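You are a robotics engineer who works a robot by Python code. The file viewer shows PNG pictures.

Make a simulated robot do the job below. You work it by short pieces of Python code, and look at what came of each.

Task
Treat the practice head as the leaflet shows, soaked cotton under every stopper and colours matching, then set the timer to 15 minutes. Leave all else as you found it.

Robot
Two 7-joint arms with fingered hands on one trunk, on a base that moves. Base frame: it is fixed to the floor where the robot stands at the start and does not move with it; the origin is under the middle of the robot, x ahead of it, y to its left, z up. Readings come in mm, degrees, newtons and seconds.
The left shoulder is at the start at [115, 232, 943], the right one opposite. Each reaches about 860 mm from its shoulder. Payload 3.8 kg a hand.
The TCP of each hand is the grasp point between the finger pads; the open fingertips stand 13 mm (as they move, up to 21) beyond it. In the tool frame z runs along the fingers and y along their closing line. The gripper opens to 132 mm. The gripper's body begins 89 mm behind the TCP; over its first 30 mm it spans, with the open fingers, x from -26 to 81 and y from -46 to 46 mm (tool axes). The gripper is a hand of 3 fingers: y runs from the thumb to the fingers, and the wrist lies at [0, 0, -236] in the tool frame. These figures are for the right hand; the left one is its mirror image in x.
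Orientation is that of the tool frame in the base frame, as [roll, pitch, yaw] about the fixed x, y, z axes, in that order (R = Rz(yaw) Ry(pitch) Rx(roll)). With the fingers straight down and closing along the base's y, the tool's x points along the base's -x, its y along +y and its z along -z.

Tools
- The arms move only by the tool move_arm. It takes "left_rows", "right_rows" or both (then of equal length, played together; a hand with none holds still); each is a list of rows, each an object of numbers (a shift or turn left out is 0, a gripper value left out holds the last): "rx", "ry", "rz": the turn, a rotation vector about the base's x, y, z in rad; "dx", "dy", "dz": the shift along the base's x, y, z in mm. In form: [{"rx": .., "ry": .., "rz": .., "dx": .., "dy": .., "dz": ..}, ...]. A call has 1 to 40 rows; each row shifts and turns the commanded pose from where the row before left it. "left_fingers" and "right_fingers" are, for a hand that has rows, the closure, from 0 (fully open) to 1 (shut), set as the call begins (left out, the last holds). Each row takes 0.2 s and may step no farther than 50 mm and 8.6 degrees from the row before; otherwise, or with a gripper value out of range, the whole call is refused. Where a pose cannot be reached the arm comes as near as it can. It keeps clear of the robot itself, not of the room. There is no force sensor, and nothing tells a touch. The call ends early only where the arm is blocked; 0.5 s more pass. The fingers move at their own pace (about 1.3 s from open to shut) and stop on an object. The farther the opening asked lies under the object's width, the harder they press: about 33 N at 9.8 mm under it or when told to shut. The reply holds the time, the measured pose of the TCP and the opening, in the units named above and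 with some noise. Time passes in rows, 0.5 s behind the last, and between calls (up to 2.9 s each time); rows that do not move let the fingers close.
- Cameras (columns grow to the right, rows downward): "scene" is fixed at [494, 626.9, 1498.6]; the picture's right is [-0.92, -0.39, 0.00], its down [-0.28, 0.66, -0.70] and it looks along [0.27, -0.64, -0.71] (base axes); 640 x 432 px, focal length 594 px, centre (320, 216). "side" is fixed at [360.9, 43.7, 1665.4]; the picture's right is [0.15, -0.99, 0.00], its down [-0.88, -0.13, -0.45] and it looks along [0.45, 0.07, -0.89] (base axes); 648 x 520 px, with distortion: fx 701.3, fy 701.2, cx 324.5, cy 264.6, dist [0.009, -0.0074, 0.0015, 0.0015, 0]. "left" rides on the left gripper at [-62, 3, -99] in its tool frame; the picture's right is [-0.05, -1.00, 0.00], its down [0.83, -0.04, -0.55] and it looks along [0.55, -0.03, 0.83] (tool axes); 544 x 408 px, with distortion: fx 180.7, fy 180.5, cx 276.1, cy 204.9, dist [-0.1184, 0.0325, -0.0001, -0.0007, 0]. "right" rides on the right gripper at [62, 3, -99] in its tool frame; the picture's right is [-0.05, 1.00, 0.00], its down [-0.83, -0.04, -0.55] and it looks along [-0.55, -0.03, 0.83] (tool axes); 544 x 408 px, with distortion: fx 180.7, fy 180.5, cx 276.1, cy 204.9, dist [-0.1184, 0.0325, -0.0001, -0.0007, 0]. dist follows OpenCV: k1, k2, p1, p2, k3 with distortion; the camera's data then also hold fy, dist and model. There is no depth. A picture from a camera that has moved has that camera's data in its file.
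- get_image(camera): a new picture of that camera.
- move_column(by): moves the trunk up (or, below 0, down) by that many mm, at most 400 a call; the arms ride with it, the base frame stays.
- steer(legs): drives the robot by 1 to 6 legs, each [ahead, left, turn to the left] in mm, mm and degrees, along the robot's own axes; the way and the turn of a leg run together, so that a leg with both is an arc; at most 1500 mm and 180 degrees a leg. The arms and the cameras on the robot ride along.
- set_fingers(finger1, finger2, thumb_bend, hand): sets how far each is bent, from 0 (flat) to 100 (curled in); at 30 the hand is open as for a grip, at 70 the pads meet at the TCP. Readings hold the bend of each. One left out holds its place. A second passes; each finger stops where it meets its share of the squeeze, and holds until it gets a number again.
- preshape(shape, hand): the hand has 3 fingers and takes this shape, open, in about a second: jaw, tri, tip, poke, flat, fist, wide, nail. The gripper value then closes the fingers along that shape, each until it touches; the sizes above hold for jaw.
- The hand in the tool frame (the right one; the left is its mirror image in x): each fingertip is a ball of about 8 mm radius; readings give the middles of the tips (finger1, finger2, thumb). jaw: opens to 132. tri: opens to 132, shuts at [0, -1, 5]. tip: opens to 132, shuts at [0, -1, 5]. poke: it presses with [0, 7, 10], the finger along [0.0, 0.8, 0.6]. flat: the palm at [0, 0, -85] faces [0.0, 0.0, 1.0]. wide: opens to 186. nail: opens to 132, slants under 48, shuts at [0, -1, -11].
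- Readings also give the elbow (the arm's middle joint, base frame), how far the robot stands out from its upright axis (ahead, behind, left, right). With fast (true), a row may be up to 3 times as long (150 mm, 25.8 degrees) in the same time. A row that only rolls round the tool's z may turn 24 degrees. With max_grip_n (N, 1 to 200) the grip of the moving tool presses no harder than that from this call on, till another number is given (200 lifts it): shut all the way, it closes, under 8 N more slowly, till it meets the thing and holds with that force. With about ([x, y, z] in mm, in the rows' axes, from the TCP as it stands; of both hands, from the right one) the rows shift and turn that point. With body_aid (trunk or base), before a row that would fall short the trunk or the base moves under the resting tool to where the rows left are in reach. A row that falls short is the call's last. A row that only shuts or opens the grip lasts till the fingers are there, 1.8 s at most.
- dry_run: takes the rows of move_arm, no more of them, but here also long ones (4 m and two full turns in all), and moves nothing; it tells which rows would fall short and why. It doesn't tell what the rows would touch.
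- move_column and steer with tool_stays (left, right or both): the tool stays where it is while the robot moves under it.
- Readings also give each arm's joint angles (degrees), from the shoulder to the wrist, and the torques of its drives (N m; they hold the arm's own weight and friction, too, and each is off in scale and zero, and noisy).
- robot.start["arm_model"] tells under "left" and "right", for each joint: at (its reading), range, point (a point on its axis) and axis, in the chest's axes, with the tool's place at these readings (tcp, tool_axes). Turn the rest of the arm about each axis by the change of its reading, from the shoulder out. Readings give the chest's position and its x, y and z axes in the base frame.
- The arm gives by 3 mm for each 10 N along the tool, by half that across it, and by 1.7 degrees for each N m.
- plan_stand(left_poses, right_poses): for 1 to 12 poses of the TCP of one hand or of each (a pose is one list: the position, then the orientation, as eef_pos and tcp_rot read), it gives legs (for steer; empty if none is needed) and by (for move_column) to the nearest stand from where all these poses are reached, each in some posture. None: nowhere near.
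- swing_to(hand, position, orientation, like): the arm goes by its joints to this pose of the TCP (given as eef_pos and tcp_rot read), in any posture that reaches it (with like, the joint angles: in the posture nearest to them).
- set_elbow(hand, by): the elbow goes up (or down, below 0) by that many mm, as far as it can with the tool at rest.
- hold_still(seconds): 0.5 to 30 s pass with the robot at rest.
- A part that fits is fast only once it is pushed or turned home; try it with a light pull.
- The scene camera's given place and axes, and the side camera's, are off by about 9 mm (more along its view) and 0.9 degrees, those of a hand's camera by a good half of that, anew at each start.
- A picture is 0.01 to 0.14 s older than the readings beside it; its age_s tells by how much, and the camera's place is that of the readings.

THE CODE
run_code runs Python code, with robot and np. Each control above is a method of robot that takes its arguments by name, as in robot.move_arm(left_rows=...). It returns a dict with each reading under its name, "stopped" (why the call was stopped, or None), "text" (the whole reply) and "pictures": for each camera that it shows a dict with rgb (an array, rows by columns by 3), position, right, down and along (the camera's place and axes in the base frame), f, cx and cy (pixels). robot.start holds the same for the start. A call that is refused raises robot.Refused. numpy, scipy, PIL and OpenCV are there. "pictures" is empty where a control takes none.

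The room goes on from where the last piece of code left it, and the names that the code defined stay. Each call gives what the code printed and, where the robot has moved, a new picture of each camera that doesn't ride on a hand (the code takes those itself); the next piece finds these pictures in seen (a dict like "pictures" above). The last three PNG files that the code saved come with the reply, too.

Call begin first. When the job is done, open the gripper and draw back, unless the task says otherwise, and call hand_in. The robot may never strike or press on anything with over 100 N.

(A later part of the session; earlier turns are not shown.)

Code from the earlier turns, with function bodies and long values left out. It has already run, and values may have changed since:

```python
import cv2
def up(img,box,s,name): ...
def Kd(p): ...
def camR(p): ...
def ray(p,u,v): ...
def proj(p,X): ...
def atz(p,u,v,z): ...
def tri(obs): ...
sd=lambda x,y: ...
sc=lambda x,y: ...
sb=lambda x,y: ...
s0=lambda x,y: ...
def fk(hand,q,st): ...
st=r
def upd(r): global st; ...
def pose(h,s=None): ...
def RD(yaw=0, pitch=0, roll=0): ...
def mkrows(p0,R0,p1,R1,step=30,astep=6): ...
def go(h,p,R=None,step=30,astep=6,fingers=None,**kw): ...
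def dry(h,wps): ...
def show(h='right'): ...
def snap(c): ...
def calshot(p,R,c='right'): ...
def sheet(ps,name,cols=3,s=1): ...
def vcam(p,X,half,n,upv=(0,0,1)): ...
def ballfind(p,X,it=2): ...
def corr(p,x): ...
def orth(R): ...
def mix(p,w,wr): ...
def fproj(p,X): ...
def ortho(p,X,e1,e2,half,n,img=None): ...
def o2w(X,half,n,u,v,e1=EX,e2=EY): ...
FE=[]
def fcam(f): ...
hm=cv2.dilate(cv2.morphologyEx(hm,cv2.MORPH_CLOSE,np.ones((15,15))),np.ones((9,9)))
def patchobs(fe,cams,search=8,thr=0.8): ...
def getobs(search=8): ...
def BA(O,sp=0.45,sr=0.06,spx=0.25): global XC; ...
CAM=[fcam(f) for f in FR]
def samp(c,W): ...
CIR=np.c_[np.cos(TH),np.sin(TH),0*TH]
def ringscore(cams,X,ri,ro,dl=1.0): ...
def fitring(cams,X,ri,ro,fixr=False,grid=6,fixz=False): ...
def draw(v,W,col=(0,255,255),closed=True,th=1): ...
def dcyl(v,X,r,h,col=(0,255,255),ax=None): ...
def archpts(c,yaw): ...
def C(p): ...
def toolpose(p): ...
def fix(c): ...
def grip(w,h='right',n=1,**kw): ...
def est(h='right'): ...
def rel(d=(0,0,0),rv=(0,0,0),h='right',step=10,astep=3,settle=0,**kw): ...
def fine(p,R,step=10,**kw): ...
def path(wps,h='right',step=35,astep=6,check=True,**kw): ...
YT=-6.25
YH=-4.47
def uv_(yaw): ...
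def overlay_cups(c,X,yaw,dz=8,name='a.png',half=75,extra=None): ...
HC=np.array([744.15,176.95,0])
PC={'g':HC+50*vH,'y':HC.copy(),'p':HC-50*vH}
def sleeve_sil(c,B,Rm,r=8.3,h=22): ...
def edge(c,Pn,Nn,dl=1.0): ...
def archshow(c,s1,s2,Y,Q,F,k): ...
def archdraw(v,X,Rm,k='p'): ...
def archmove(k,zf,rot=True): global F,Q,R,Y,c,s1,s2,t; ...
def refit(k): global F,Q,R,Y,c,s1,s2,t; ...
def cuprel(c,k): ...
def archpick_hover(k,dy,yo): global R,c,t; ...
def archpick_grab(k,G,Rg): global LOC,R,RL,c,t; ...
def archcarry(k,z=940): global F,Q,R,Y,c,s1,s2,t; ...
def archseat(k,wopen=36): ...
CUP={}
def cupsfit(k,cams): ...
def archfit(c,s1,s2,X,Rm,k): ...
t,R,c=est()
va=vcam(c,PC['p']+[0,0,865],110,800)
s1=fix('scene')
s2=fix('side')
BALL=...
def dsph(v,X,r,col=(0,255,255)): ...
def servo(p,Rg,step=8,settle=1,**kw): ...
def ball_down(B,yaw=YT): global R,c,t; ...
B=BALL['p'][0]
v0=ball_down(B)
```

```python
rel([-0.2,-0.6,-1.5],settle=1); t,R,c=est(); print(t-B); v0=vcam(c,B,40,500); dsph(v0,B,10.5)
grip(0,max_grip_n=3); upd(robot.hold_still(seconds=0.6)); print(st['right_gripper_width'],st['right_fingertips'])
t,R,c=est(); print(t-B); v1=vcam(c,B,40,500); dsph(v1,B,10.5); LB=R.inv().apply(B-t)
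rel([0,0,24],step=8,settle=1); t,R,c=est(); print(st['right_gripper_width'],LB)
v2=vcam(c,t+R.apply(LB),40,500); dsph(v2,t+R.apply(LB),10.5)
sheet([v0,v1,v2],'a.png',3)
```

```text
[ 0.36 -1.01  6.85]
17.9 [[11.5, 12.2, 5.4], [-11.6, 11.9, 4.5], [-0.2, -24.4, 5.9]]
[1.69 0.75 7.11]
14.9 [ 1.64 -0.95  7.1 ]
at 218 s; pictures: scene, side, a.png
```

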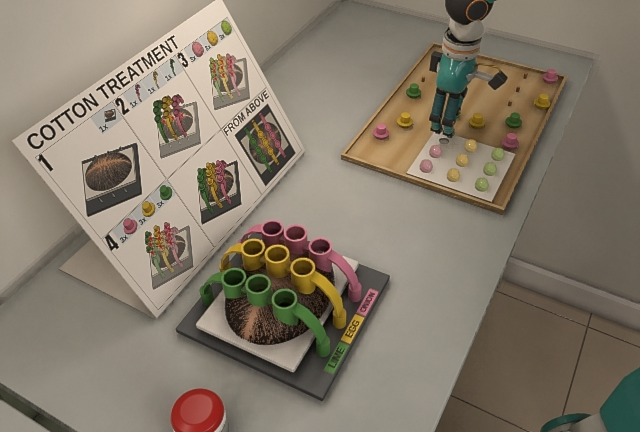

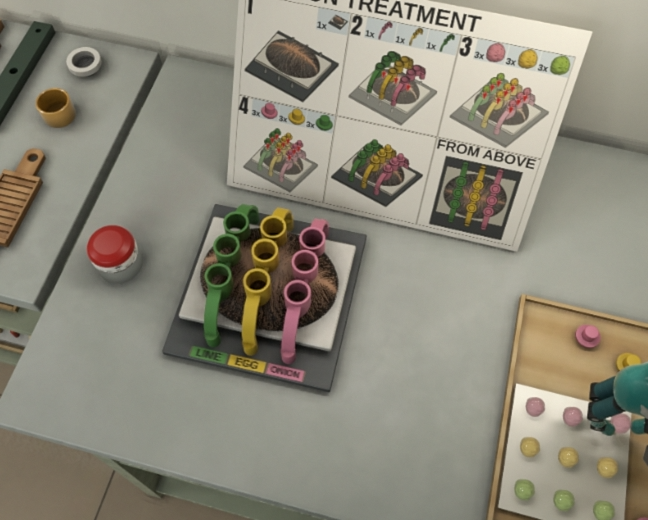

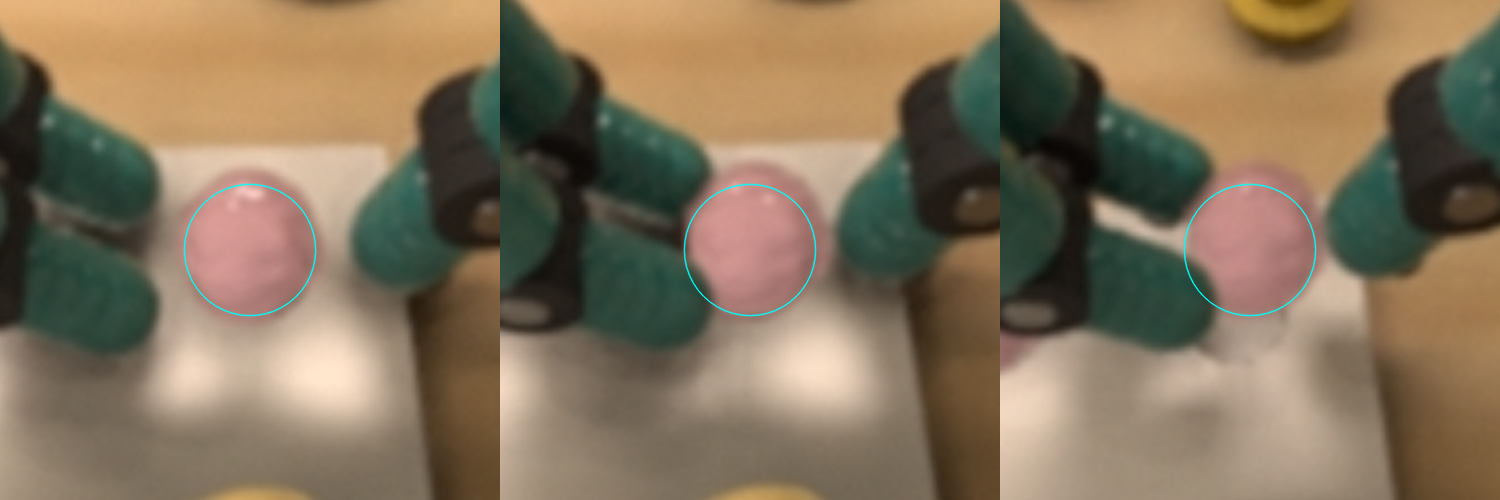

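```python
upd(robot.hold_still(seconds=1.0)); t,R,c=est(); print(st['right_gripper_width'],st['right_fingertips'],st['right_bend'],t)
s1=fix('scene'); s2=fix('side')
X=t+R.apply(LB)
sheet([vcam(c,X,40,500),vcam(s1,X-[0,0,10],45,500),vcam(s2,X-[0,0,10],45,500)],'a.png',3)
```

```text
14.9 [[12.3, 11.2, 4.6], [-12.0, 11.1, 5.4], [0.4, -21.9, 3.7]] [68.0, 68.0, 63.0] [ 620.9  -263.96  846.14]
at 219 s; pictures: scene, side, a.png
```

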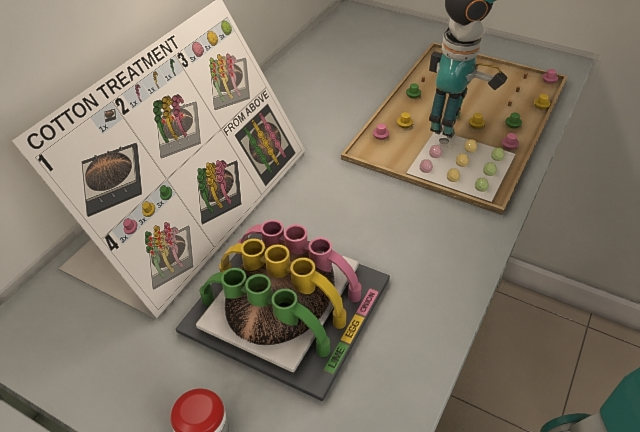

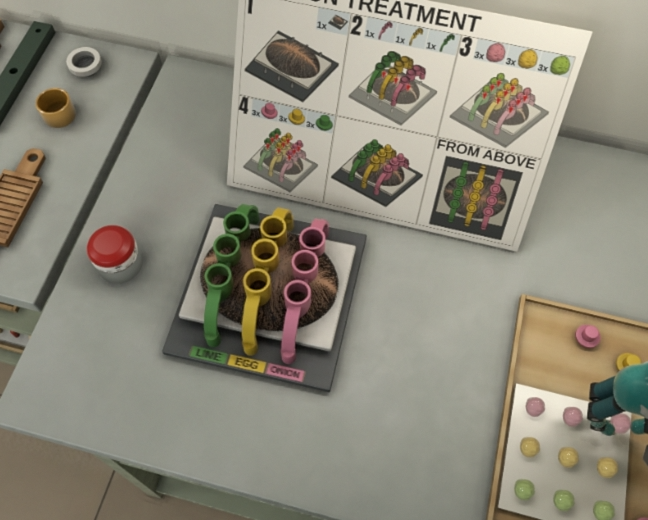

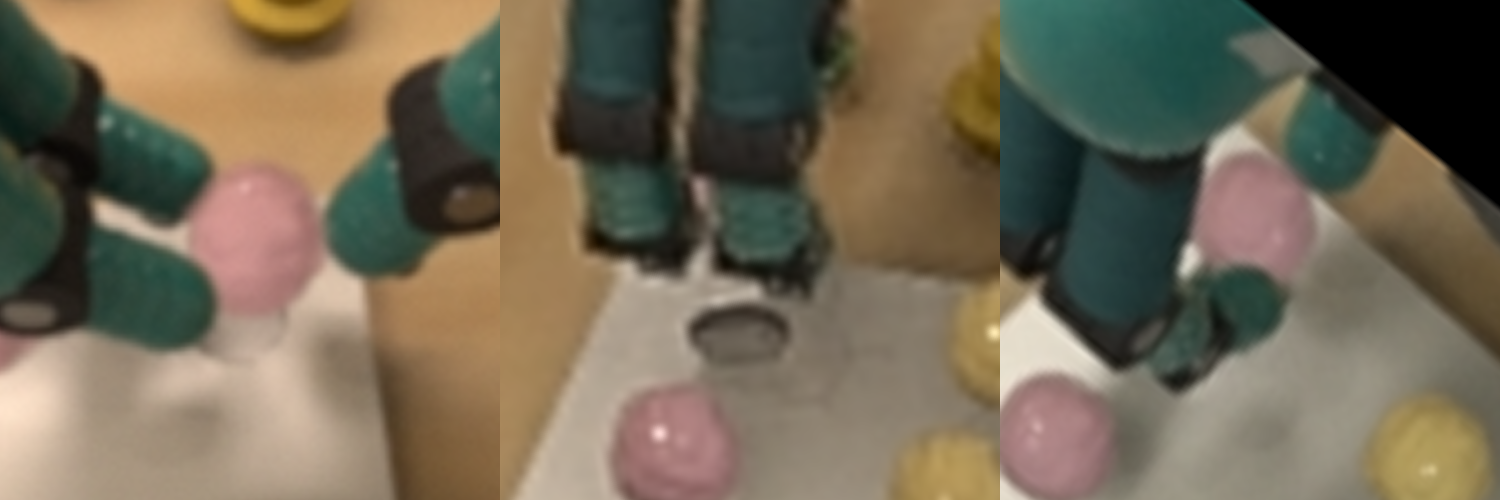

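```python
def ballinhand(t,R,c,k):
    X=t+R.apply([0,-1,6]); v=vcam(c,X,24,192); im=cv2.GaussianBlur(v['rgb'].astype(np.float32),(0,0),2)
    ch=im/(im.sum(2,keepdims=True)+1); yy,xx=np.mgrid[:192,:192]; cin=np.median(ch[np.hypot(xx-95.5,yy-95.5)<20],0)
    dist=np.linalg.norm(ch-cin,axis=2); m=(dist<0.035).astype(np.float32)
    best=None
    for r in (42,44,46,48):
        ker=np.zeros((113,113),np.float32); rr=np.hypot(*(np.mgrid[:113,:113]-56)); ker[(rr<r)&(rr>r-8)]=1; ker[(rr>r)&(rr<r+7)]=-1
        f=cv2.filter2D(m,-1,ker)/r; sub=f[66:126,66:126]; i,j=np.unravel_index(sub.argmax(),sub.shape)
        if best is None or sub.max()>best[0]: best=(sub.max(),j+66,i+66,r)
    o,d=ray(v,best[1],best[2]); ol=R.inv().apply(o-t); dl=R.inv().apply(d); L=ol+dl*(-ol[0]/dl[0])
    print('ball in hand',L,'r',best[3]/4,'score',round(float(best[0]),1),'chroma',cin)
    return L
LB=ballinhand(t,R,c,'p')
def ball_carry(Cp,LB,zc=13):
    global t,R,c
    Rp=RD(YH); T=Cp+[0,0,zc]-Rp.apply(LB)
    p0,R0=pose('right')
    path([(np.r_[p0[:2],880],R0),([670,-60,945],Rp),(np.r_[T[:2],950],Rp)])
    servo(T+[0,0,8],Rp); servo(T,Rp,step=4)
    t,R,c=est(); X=t+R.apply(LB); print('ball vs cup',X-Cp,'w',st['right_gripper_width'])
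    vs=[vcam(q,Cp+[0,0,5],40,500) for q in (c,fix('scene'),fix('side'))]
    for v in vs: dsph(v,X,10.7); dcyl(v,Cp,12.6,0,(255,255,0))
    return vs
vs=ball_carry(CUP['p'][2],LB); sheet(vs,'a.png',3)
```

```text
ball in hand [ 0.   -2.12  4.93] r 11.0 score 30.9 chroma [0.42 0.3  0.29]
ball vs cup [ 1.25 -0.01 13.58] w 14.6
at 224 s; pictures: scene, side, a.png
```

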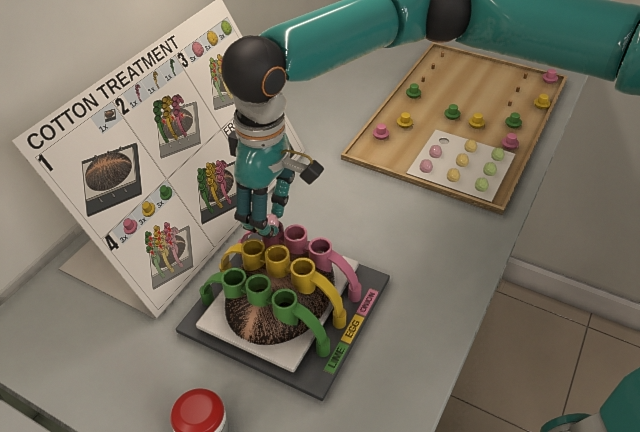

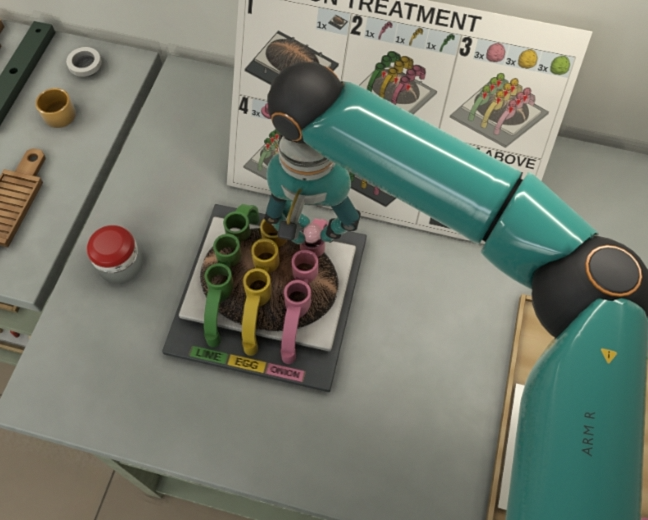

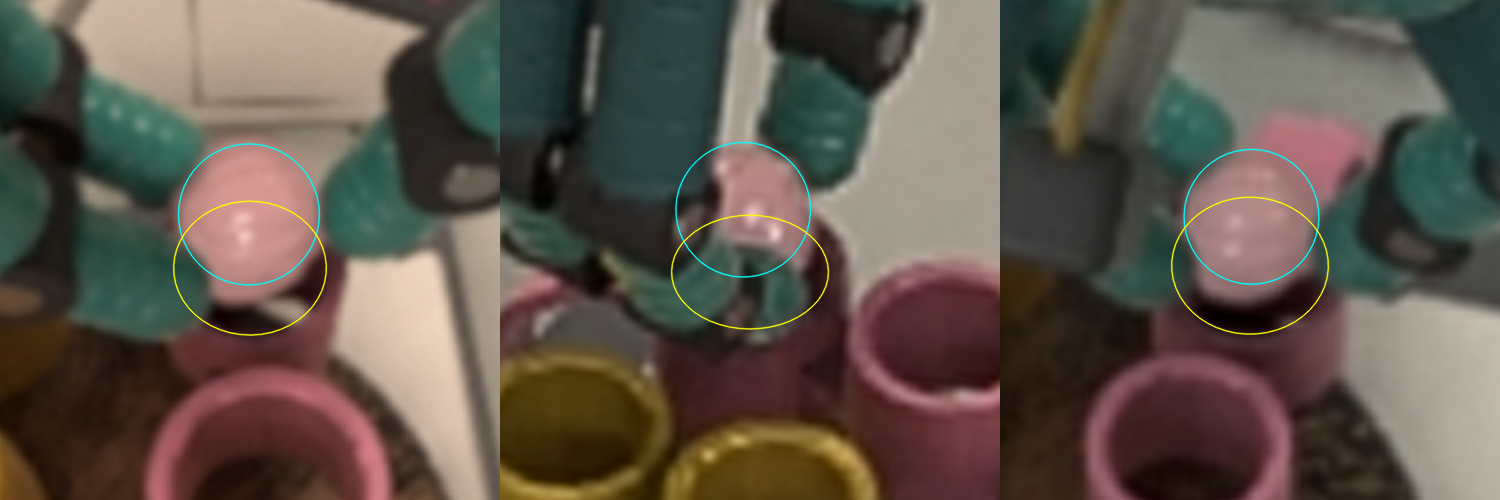

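```python
def ball_drop(Cp,LB,zc=11.5):
    global t,R,c
    X=t+R.apply(LB); d=Cp+[0,0,zc]-X; rel(d*[0.8,0.8,1],step=3,settle=1)
    grip(24,n=4); rel([0,0,40],step=10,settle=1); t,R,c=est()
    return [vcam(q,Cp,40,500) for q in (c,fix('scene'),fix('side'))]
vs=ball_drop(CUP['p'][2],LB); sheet(vs,'a.png',3)
```

```text
at 227 s; pictures: scene, side, a.png
```

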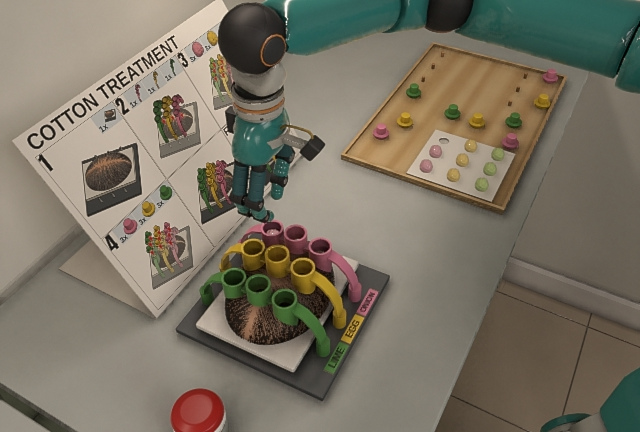

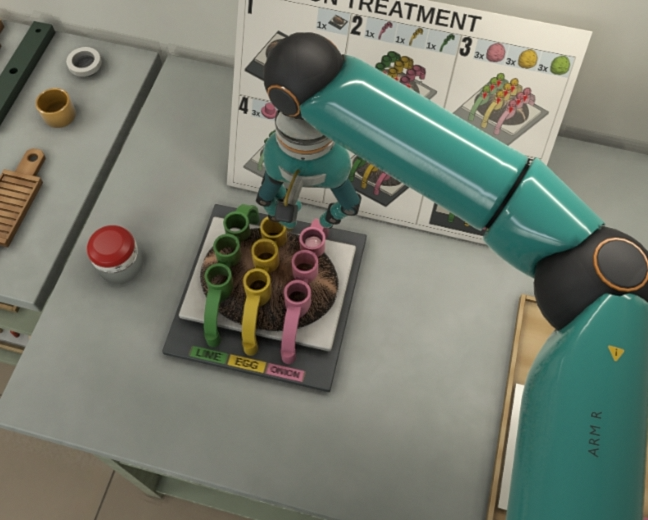

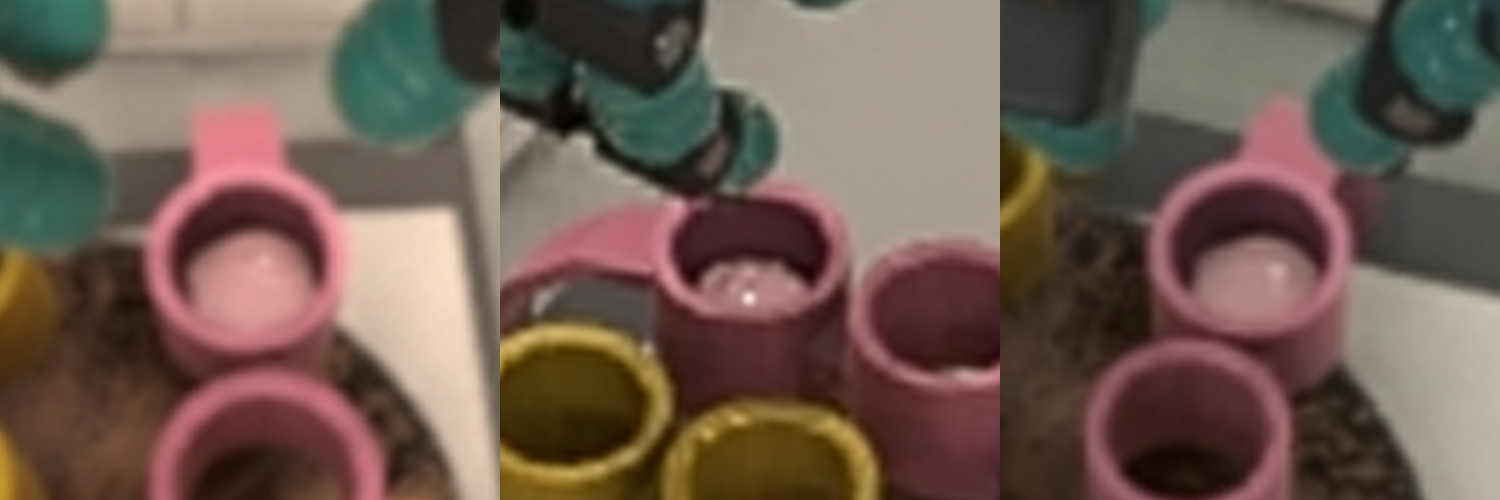

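```python
def ball_pick(B,k,yaw=YT):
    global t,R,c,LB
    Rg=RD(yaw); _,vg=uv_(yaw); G=B-1.5*vg+[0,0,8.5]
    grip(28)
    p0=pose('right')[0]
    path(([([670,-60,945],Rg)] if p0[1]>0 else [])+[(G+[0,0,55],Rg),(G+[0,0,30],Rg)])
    servo(G+[0,0,18],Rg); servo(G+[0,0,6],Rg,step=6); servo(G,Rg,step=3)
    t,R,c=est(); print('err',t-G); v0=vcam(c,B,40,500); dsph(v0,B,10.7)
    grip(0,max_grip_n=3); upd(robot.hold_still(seconds=0.8)); print('closed',st['right_gripper_width'],st['right_fingertips'])
    t0=est()[0]
    rel([0,0,24],step=8,settle=1); t,R,c=est(); print('lifted',t-t0,st['right_gripper_width'],st['right_fingertips'])
    LB=ballinhand(t,R,c,k); X=t+R.apply(LB); v1=vcam(c,X,40,500); dsph(v1,X,10.7)
    ok=11<st['right_gripper_width']<19.5 and abs(LB[1])<6 and 0<LB[2]<11
    return ok,[v0,v1]
ok,v=ball_pick(BALL['p'][1],'p')
if ok: v+=ball_carry(CUP['p'][1],LB)[::2]
sheet(v,'a.png',4,0.8)
```

```text
err [ 1.47 -1.04  1.47]
closed 12.5 [[12.1, 17.4, 5.4], [-11.7, 15.6, 4.4], [-0.4, -15.9, 5.3]]
lifted [ 0.12  1.85 22.95] 12.4 [[12.1, 17.4, 5.4], [-11.7, 15.6, 4.4], [-0.4, -15.9, 5.3]]
ball in hand [0.   3.42 7.87] r 11.0 score 28.5 chroma [0.42 0.3  0.28]
ball vs cup [-0.86 -1.17 14.02] w 12.4
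at 242 s; pictures: scene, side, a.png
```

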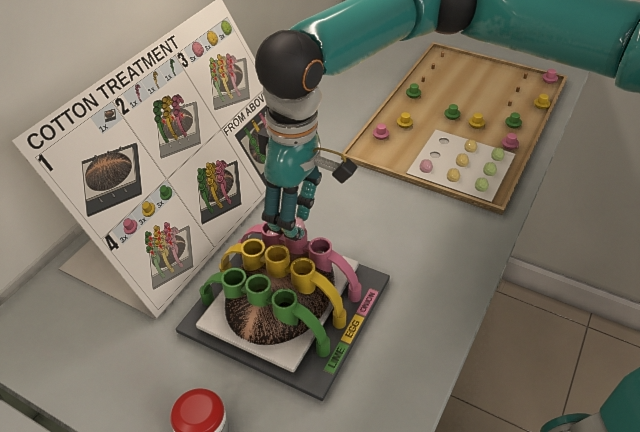

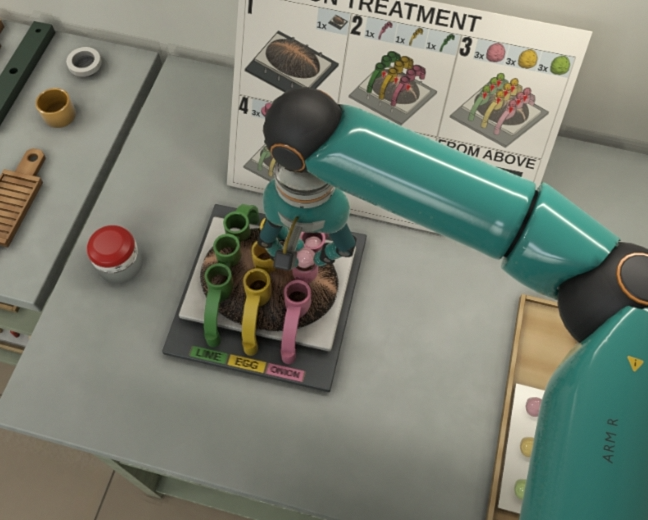

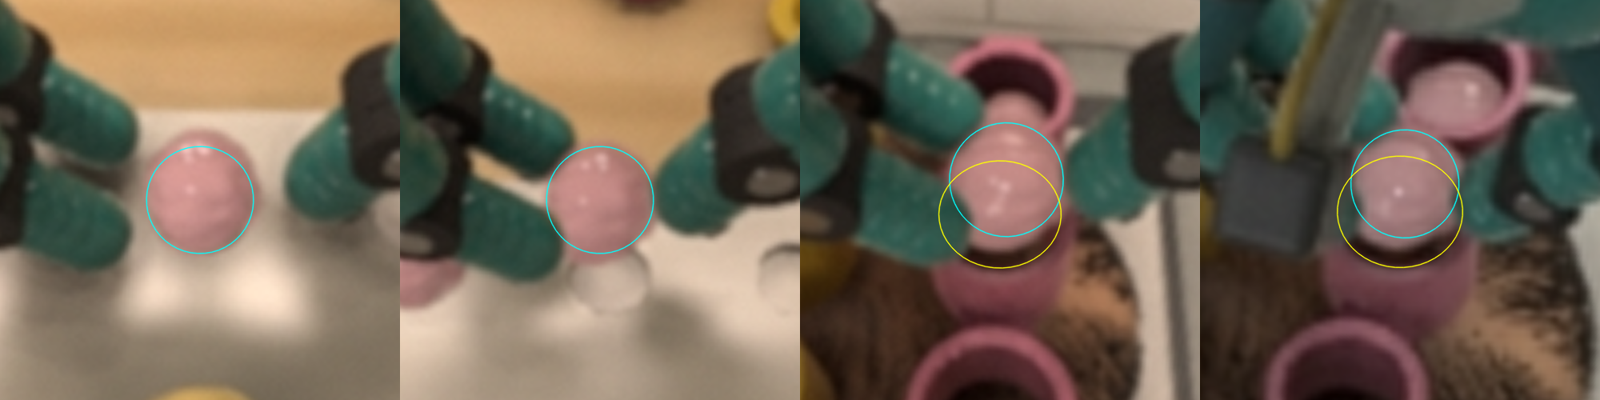

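```python
v=ball_drop(CUP['p'][1],LB,10.5)[::2]
def ball_job(k,i,j,**kw):
    ok,v=ball_pick(BALL[k][i],k,**kw)
    if not ok: print('PICK NOT OK'); return False,v
    v2=ball_carry(CUP[k][j],LB)
    X=t+R.apply(LB)
    if np.hypot(*(X-CUP[k][j])[:2])>3 or st['right_gripper_width']<10.5: print('CHECK'); return False,v+v2[::2]
    v3=ball_drop(CUP[k][j],LB,max(10.5,16-LB[2]))
    return True,[v[1],v2[0],v3[0],v3[2]]
ok,v2=ball_job('p',2,0)
sheet(v2+v,'a.png',4,0.8)
```

```text
err [0.03 0.53 0.74]
closed 13.3 [[12.8, 15.2, 5.6], [-11.8, 16.5, 5.5], [-0.2, -16.0, 4.1]]
lifted [ 0.08 -0.09 22.8 ] 13.3 [[12.8, 15.2, 5.6], [-11.8, 16.5, 5.5], [-0.2, -16.0, 4.1]]
ball in hand [0.   2.39 6.99] r 11.0 score 27.5 chroma [0.42 0.3  0.28]
ball vs cup [ 0.95  0.35 14.32] w 13.3
at 263 s; pictures: scene, side, a.png
```

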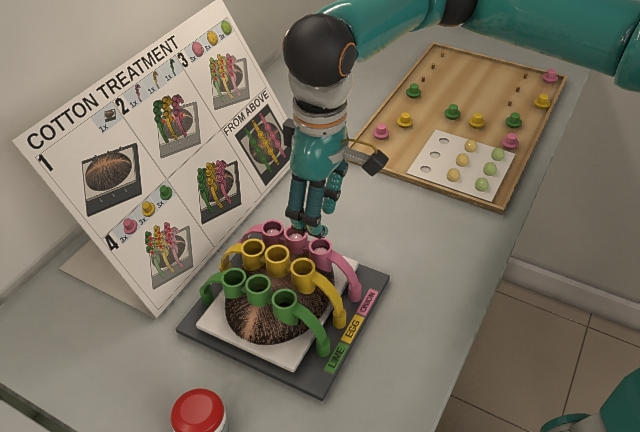

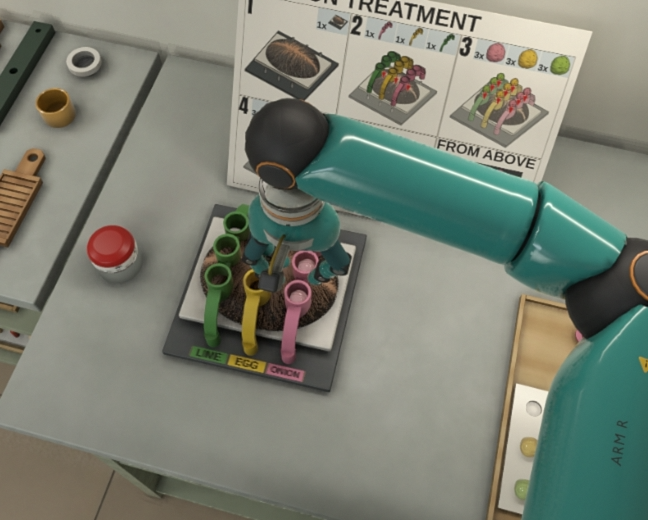

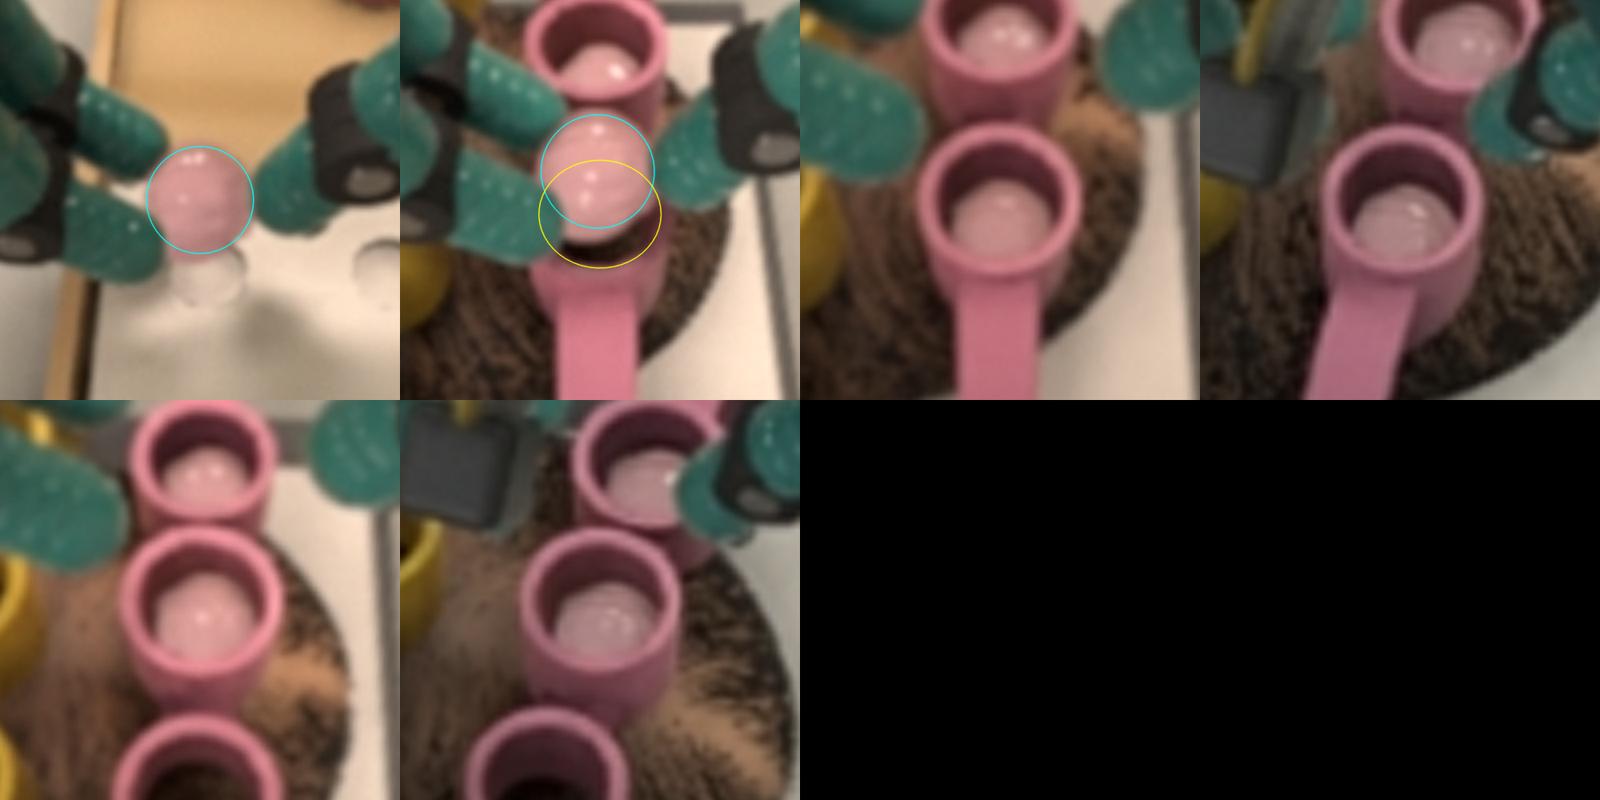

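```python
V=[]
for i,j in ((0,2),(1,1),(2,0)):
    ok,v=ball_job('y',i,j); V+=v
    if not ok: break
sheet(V,'a.png',4,0.7)
```

```text
err [0.37 0.18 0.07]
closed 15.4 [[12.3, 17.5, 4.7], [-12.0, 15.1, 5.3], [-0.4, -15.5, 4.2]]
lifted [-0.67  0.32 24.12] 15.4 [[12.3, 17.5, 4.7], [-12.0, 15.1, 5.3], [-0.4, -15.5, 4.2]]
ball in hand [0.   3.4  6.86] r 10.5 score 31.8 chroma [0.44 0.36 0.2 ]
ball vs cup [-1.11 -0.41 12.37] w 15.3
err [ 0.17 -0.47 -0.73]
closed 13.1 [[13.1, 17.2, 6.4], [-12.0, 15.7, 4.8], [-1.1, -15.6, 5.1]]
lifted [-1.08  1.08 24.04] 13.1 [[13.1, 17.2, 6.4], [-12.0, 15.7, 4.8], [-1.1, -15.6, 5.1]]
ball in hand [0.   3.17 7.31] r 10.5 score 30.4 chroma [0.44 0.36 0.2 ]
ball vs cup [-0.26 -0.01 12.8 ] w 13.1
err [-0.17 -0.13 -0.37]
closed 16.5 [[11.7, 16.3, 5.6], [-12.5, 17.1, 5.4], [0.2, -17.1, 4.1]]
lifted [-0.73  0.59 23.81] 16.5 [[11.7, 16.3, 5.6], [-12.5, 17.1, 5.4], [-0.1, -15.8, 3.4]]
ball in hand [0.   3.12 5.92] r 10.5 score 28.6 chroma [0.44 0.36 0.2 ]
ball vs cup [-0.24  0.73 13.35] w 16.2
at 317 s; pictures: scene, side, a.png
```

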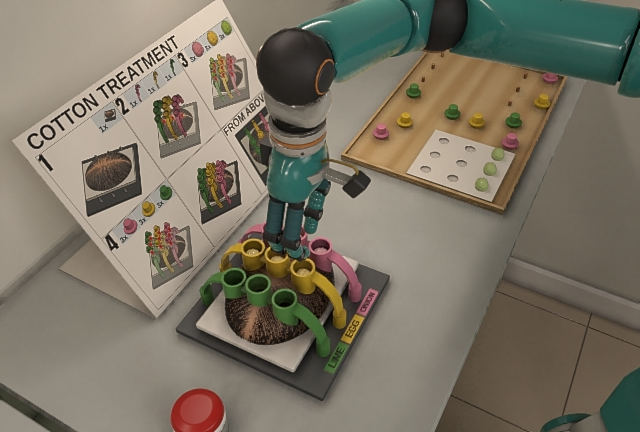

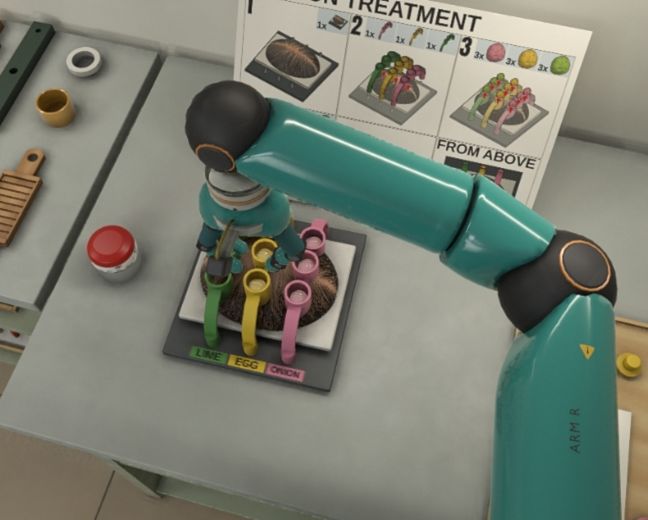

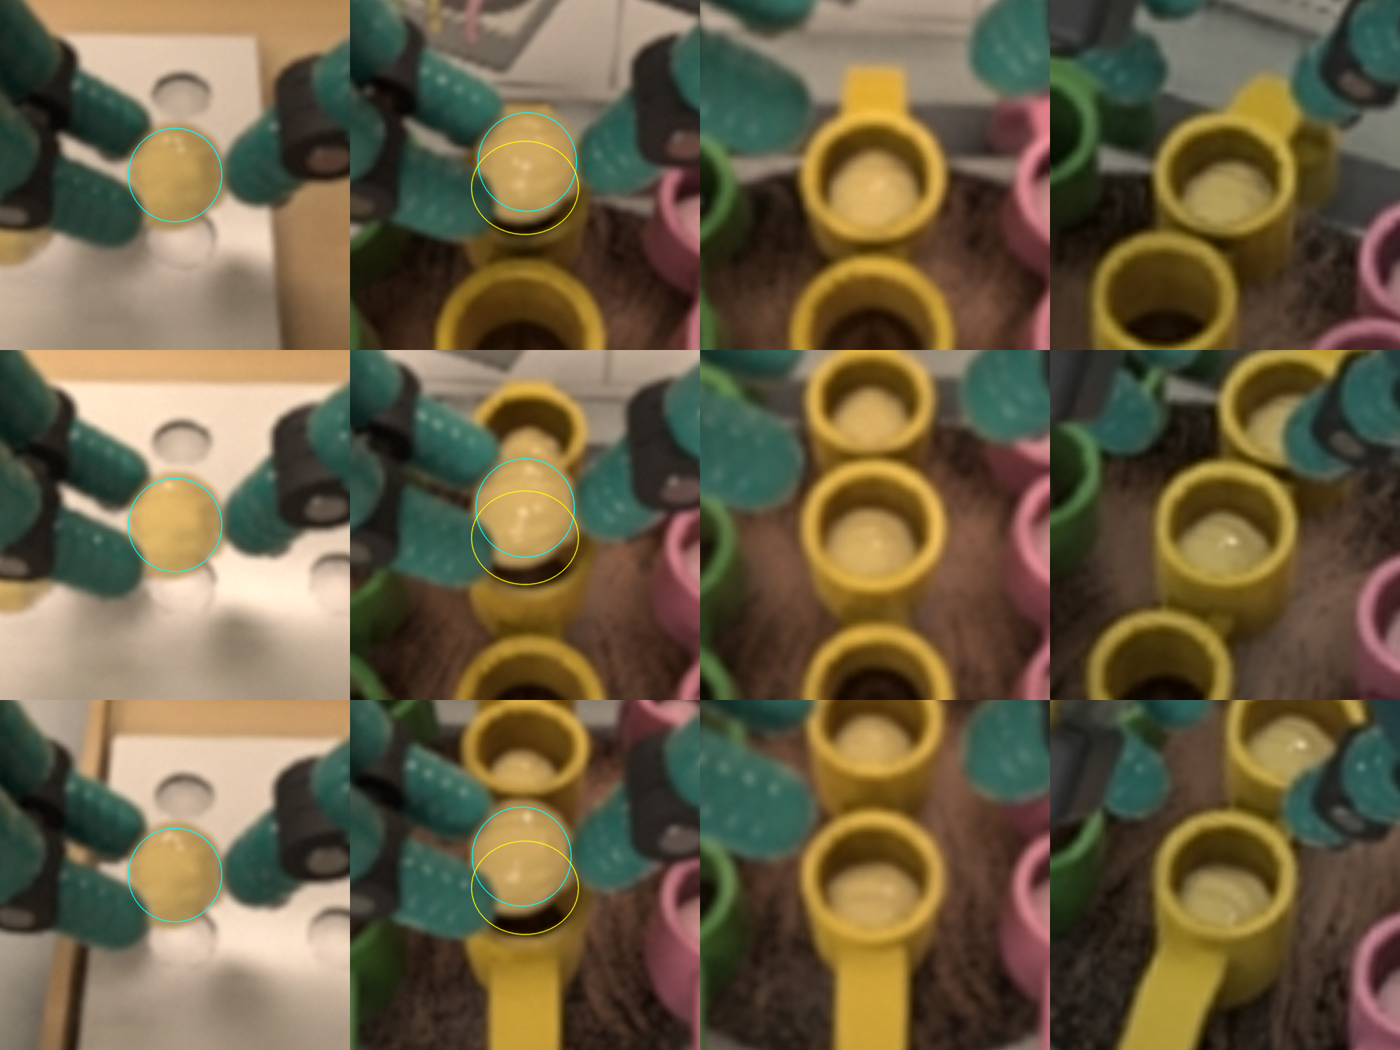

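```python
V=[]
ok,v=ball_job('g',0,2); V+=v
if ok:
    rel([0,0,25],step=15)
    path([([660,20,980],RD(YT))])
    upd(robot.steer(legs=[[-25,30,0]])); show()
    for i,j in ((1,1),(2,0)):
        B=BALL['g'][i]; print(dry('right',[([670,-60,945],RD(YT)),(B+[0,0,65],RD(YT)),(B+[0,0,8],RD(YT)),(B+[0,0,62],RD(YT)),([670,-60,945],RD(YT)),(CUP['g'][j]+[0,0,50],RD(YH)),(CUP['g'][j]+[0,0,14],RD(YH))]))
sheet(V,'a.png',4,0.7)
```

```text
Traceback (most recent call last):
  File "code52", line 3, in <module>
    ok,v=ball_job('g',0,2); V+=v
         ~~~~~~~~^^^^^^^^^
  File "code50", line 4, in ball_job
    ok,v=ball_pick(BALL[k][i],k,**kw)
         ~~~~~~~~~^^^^^^^^^^^^^^^^^^^
  File "code49", line 7, in ball_pick
    path(([([670,-60,945],Rg)] if p0[1]>0 else [])+[(G+[0,0,55],Rg),(G+[0,0,30],Rg)])
    ~~~~^^^^^^^^^^^^^^^^^^^^^^^^^^^^^^^^^^^^^^^^^^^^^^^^^^^^^^^^^^^^^^^^^^^^^^^^^^^^^
  File "code23", line 15, in path
    if 'every row is in reach' not in t: raise Exception(t)
                                         ^^^^^^^^^^^^^^^^^^
Exception: right hand would fall short: row 2 (row 2: joint 2 at its end (1 is at the shoulder); short by 7.0 mm and 0.0 degrees; another posture of the arm reaches the last pose; with body_aid the robot looks for a place from which the rows are in reach)
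right fingertips at the last pose, as now bent (base frame): [[512.0, -230.0, 852.0], [536.0, -233.0, 852.0], [519.0, -277.0, 853.0]]
at 318 s; pictures: scene, side
```

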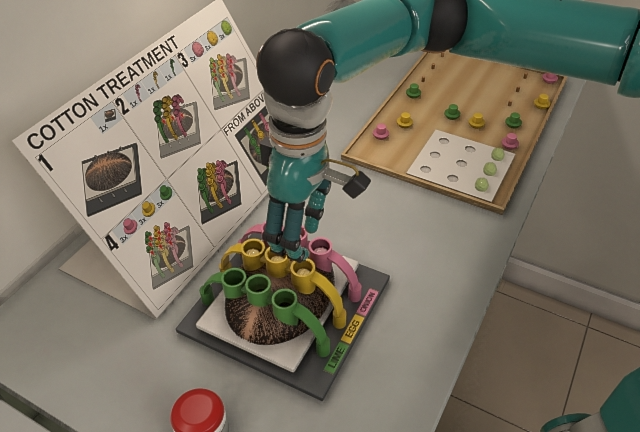

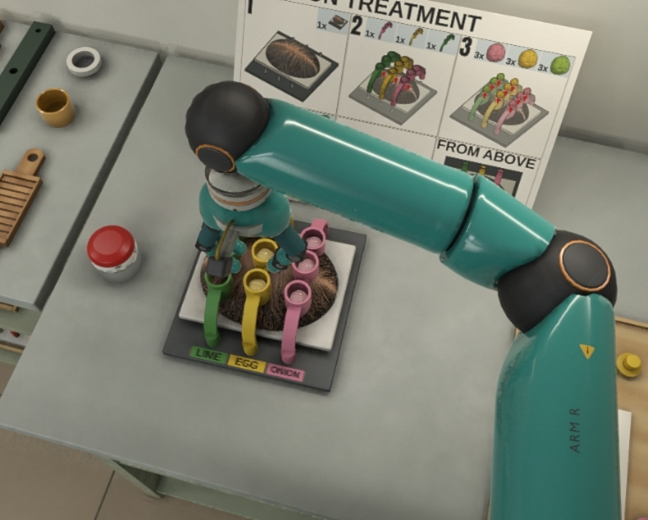

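```python
def drive(x,y,hd):
    bx,by,bh=st['robot x, y, heading']; a=np.radians(bh); dx,dy=x-bx,y-by
    upd(robot.steer(legs=[[dx*np.cos(a)+dy*np.sin(a),-dx*np.sin(a)+dy*np.cos(a),0],[0,0,hd-bh]])); show()
rel([0,0,25],step=15)
path([([660,20,980],RD(YT))])
drive(140,140,18)
for i,j in ((0,2),(1,1),(2,0)):
    B=BALL['g'][i]; print(dry('right',[([670,-60,945],RD(YT)),(B+[0,0,65],RD(YT)),(B+[0,0,8],RD(YT)),(B+[0,0,62],RD(YT)),([670,-60,945],RD(YT)),(CUP['g'][j]+[0,0,60],RD(YH)),(CUP['g'][j]+[0,0,14],RD(YH))]))
```

```text
right [644.6, -30.9, 981.2] [-179.6, -0.3, 161.8] w 27.7 q [83.6, 88.8, -48.4, 116.0, 101.6, -97.0, -3.9] elb [512.0, -290.5, 1175.3] base [140.8, 137.4, 18.1] t 321.9
every row is in reach
right fingertips at the last pose, as now bent (base frame): [[776.0, 246.0, 904.0], [800.0, 244.0, 904.0], [784.0, 200.0, 905.0]]
every row is in reach
right fingertips at the last pose, as now bent (base frame): [[738.0, 249.0, 911.0], [762.0, 247.0, 911.0], [747.0, 203.0, 912.0]]
every row is in reach
right fingertips at the last pose, as now bent (base frame): [[700.0, 252.0, 904.0], [724.0, 250.0, 904.0], [709.0, 206.0, 905.0]]
at 322 s; pictures: scene, side
```

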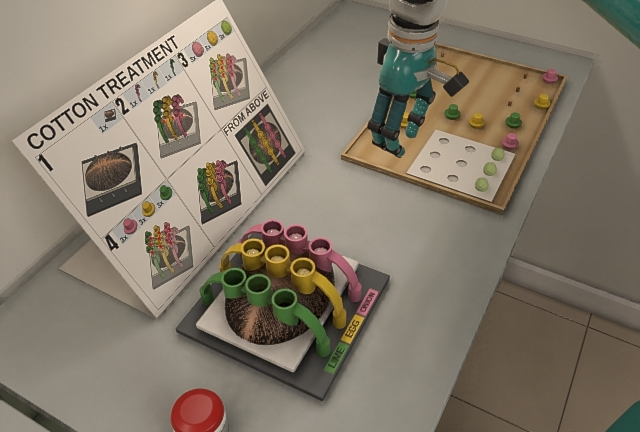

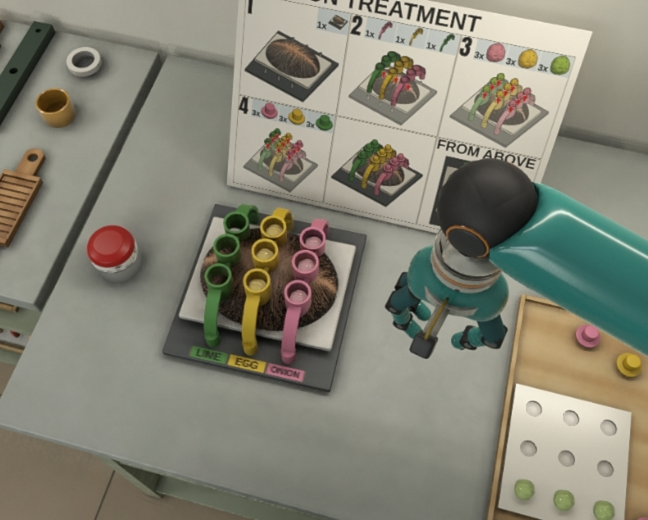

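```python
V=[]
for i,j in ((0,2),(1,1),(2,0)):
    ok,v=ball_job('g',i,j); V+=v
    if not ok: break
sheet(V,'a.png',4,0.7)
```

```text
err [-0.82 -0.6   0.28]
closed 12.7 [[11.4, 15.8, 6.2], [-11.9, 15.8, 5.7], [0.5, -16.8, 4.0]]
lifted [ 0.18 -0.91 23.21] 12.6 [[11.4, 15.8, 6.2], [-11.9, 15.8, 5.7], [0.5, -16.8, 4.0]]
ball in hand [0.   3.11 5.48] r 10.5 score 28.8 chroma [0.38 0.38 0.23]
ball vs cup [-0.03 -0.78 13.06] w 12.9
err [0.34 0.52 0.56]
closed 14.7 [[12.8, 13.4, 6.1], [-12.2, 15.5, 4.8], [0.1, -16.6, 4.3]]
lifted [-1.35  0.79 23.09] 14.6 [[12.8, 13.4, 6.1], [-12.2, 15.5, 4.8], [0.1, -16.6, 4.3]]
ball in hand [0.   2.37 5.57] r 10.5 score 30.1 chroma [0.38 0.38 0.23]
ball vs cup [-0.62 -0.48 13.88] w 14.7
err [ 0.04  0.01 -0.94]
closed 14.6 [[12.0, 16.1, 6.1], [-11.7, 16.0, 6.2], [0.1, -16.6, 4.0]]
lifted [-0.48  0.66 26.25] 14.6 [[12.0, 16.1, 6.1], [-11.7, 16.0, 6.2], [0.1, -16.6, 4.0]]
ball in hand [0.   2.62 5.53] r 10.5 score 31.9 chroma [0.38 0.38 0.23]
ball vs cup [-0.34 -0.02 11.55] w 15.2
at 378 s; pictures: scene, side, a.png
```

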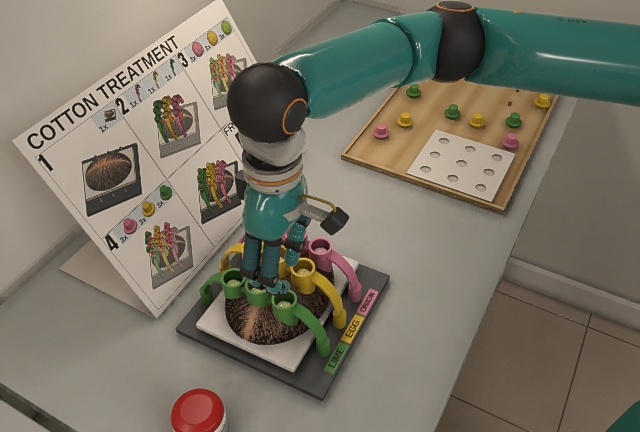

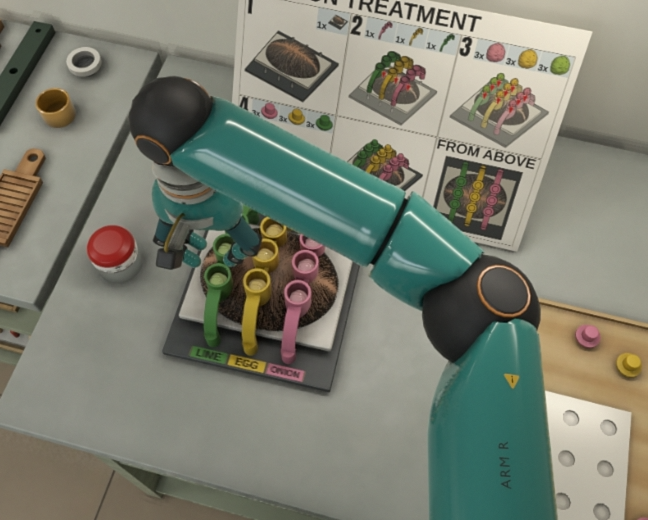

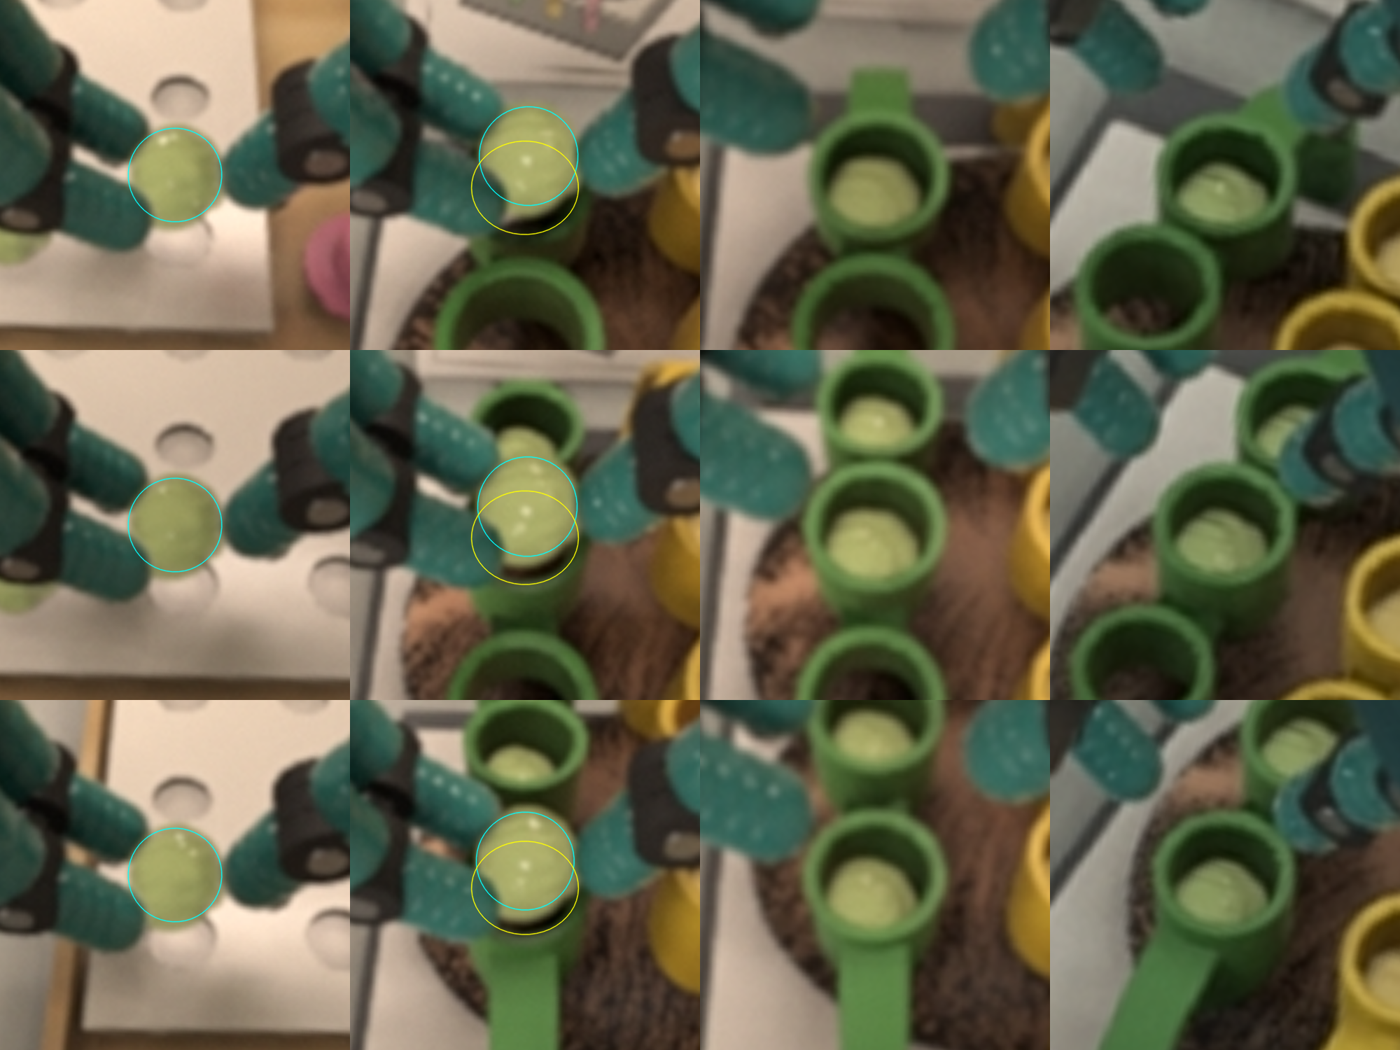

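```python
rel([0,0,25],step=15); path([([660,-60,970],RD(YT))])
s1=fix('scene'); s2=fix('side')
for k in 'pyg': cupsfit(k,[s1,s2])
cc=CAM[-1]
px={'p':[(256,628),(910,677),(1107,355)],'y':[(377,573),(740,575),(1067,480)],'g':[(423,428),(618,531),(927,573)]}
STOP={}
for k,L in px.items():
    STOP[k]=[]
    for u,v in L:
        X=atz(cc,*sb(u,v)[1:],830)
        cams=[]
        for q in CAM[:17]+[cc]:
            d=X-q['position'];D=np.linalg.norm(d); uv=fproj(q,X)[0]
            if q is cc or (d@q['along']/D>0.6 and 20<uv[0]<524 and 20<uv[1]<390 and hm[int(uv[1])-12:int(uv[1])+12,int(uv[0])-12:int(uv[0])+12].sum()==0 and D<300): cams.append(q)
        r=fitring(cams,X,8.5,None,grid=2); print(k,len(cams),X,r[0],np.round(r[1],2),np.round(r[3],1)); STOP[k].append(r[0])
ims=[]
for X in (STOP['p'][0],STOP['y'][1]):
    for q in (CAM[1],CAM[3],CAM[8],CAM[9],CAM[-2],cc):
        v=vcam(q,X-[0,0,12],25,260); dcyl(v,X,8.5,-14); dcyl(v,X-[0,0,14],16,-3); ims.append(v)
sheet(ims,'a.png',6)
```

```text
p -1 [702.66 130.1  894.73] [ 0.29  0.04 -0.17]
p 0 [740.63 127.03 902.86] [ 0.38 -0.07 -0.04]
p 1 [778.72 124.1  894.83] [ 0.58 -0.04 -0.07]
y -1 [706.54 180.01 903.6 ] [ 0.28  0.1  -0.5 ]
y 0 [744.41 177.14 910.45] [ 0.26  0.19 -0.65]
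y 1 [782.45 174.16 903.67] [ 0.41  0.17 -0.43]
g -1 [710.29 229.9  895.79] [0.12 0.14 0.89]
g 0 [748.18 226.76 903.51] [ 0.13 -0.04  0.61]
g 1 [786.11 223.57 895.16] [ 0.18 -0.26  0.26]
p 8 [ 736.49 -239.97  830.  ] [ 735.33 -238.45  829.47] 8.19 6.7
p 11 [ 507.37 -300.08  830.  ] [ 506.65 -298.88  829.46] 8.6 6.0
p 1 [ 470.69 -545.49  830.  ] [ 484.3   267.18 1295.95] 0.0 7.4
y 12 [ 704.99 -289.46  830.  ] [ 703.95 -288.35  829.37] 8.29 6.6
y 14 [ 577.67 -338.89  830.  ] [ 576.73 -338.37  829.18] 8.47 6.2
y 3 [ 472.9  -447.89  830.  ] [ 471.2  -447.99  829.31] 8.72 5.6
g 7 [ 716.64 -390.18  830.  ] [ 716.92 -390.25  828.97] 8.57 5.7
g 15 [ 627.13 -349.74  830.  ] [ 626.41 -348.75  829.8 ] 8.54 6.0
g 9 [ 512.75 -366.15  830.  ] [ 511.91 -364.82  829.73] 8.86 5.2
at 381 s; pictures: scene, side, a.png
```

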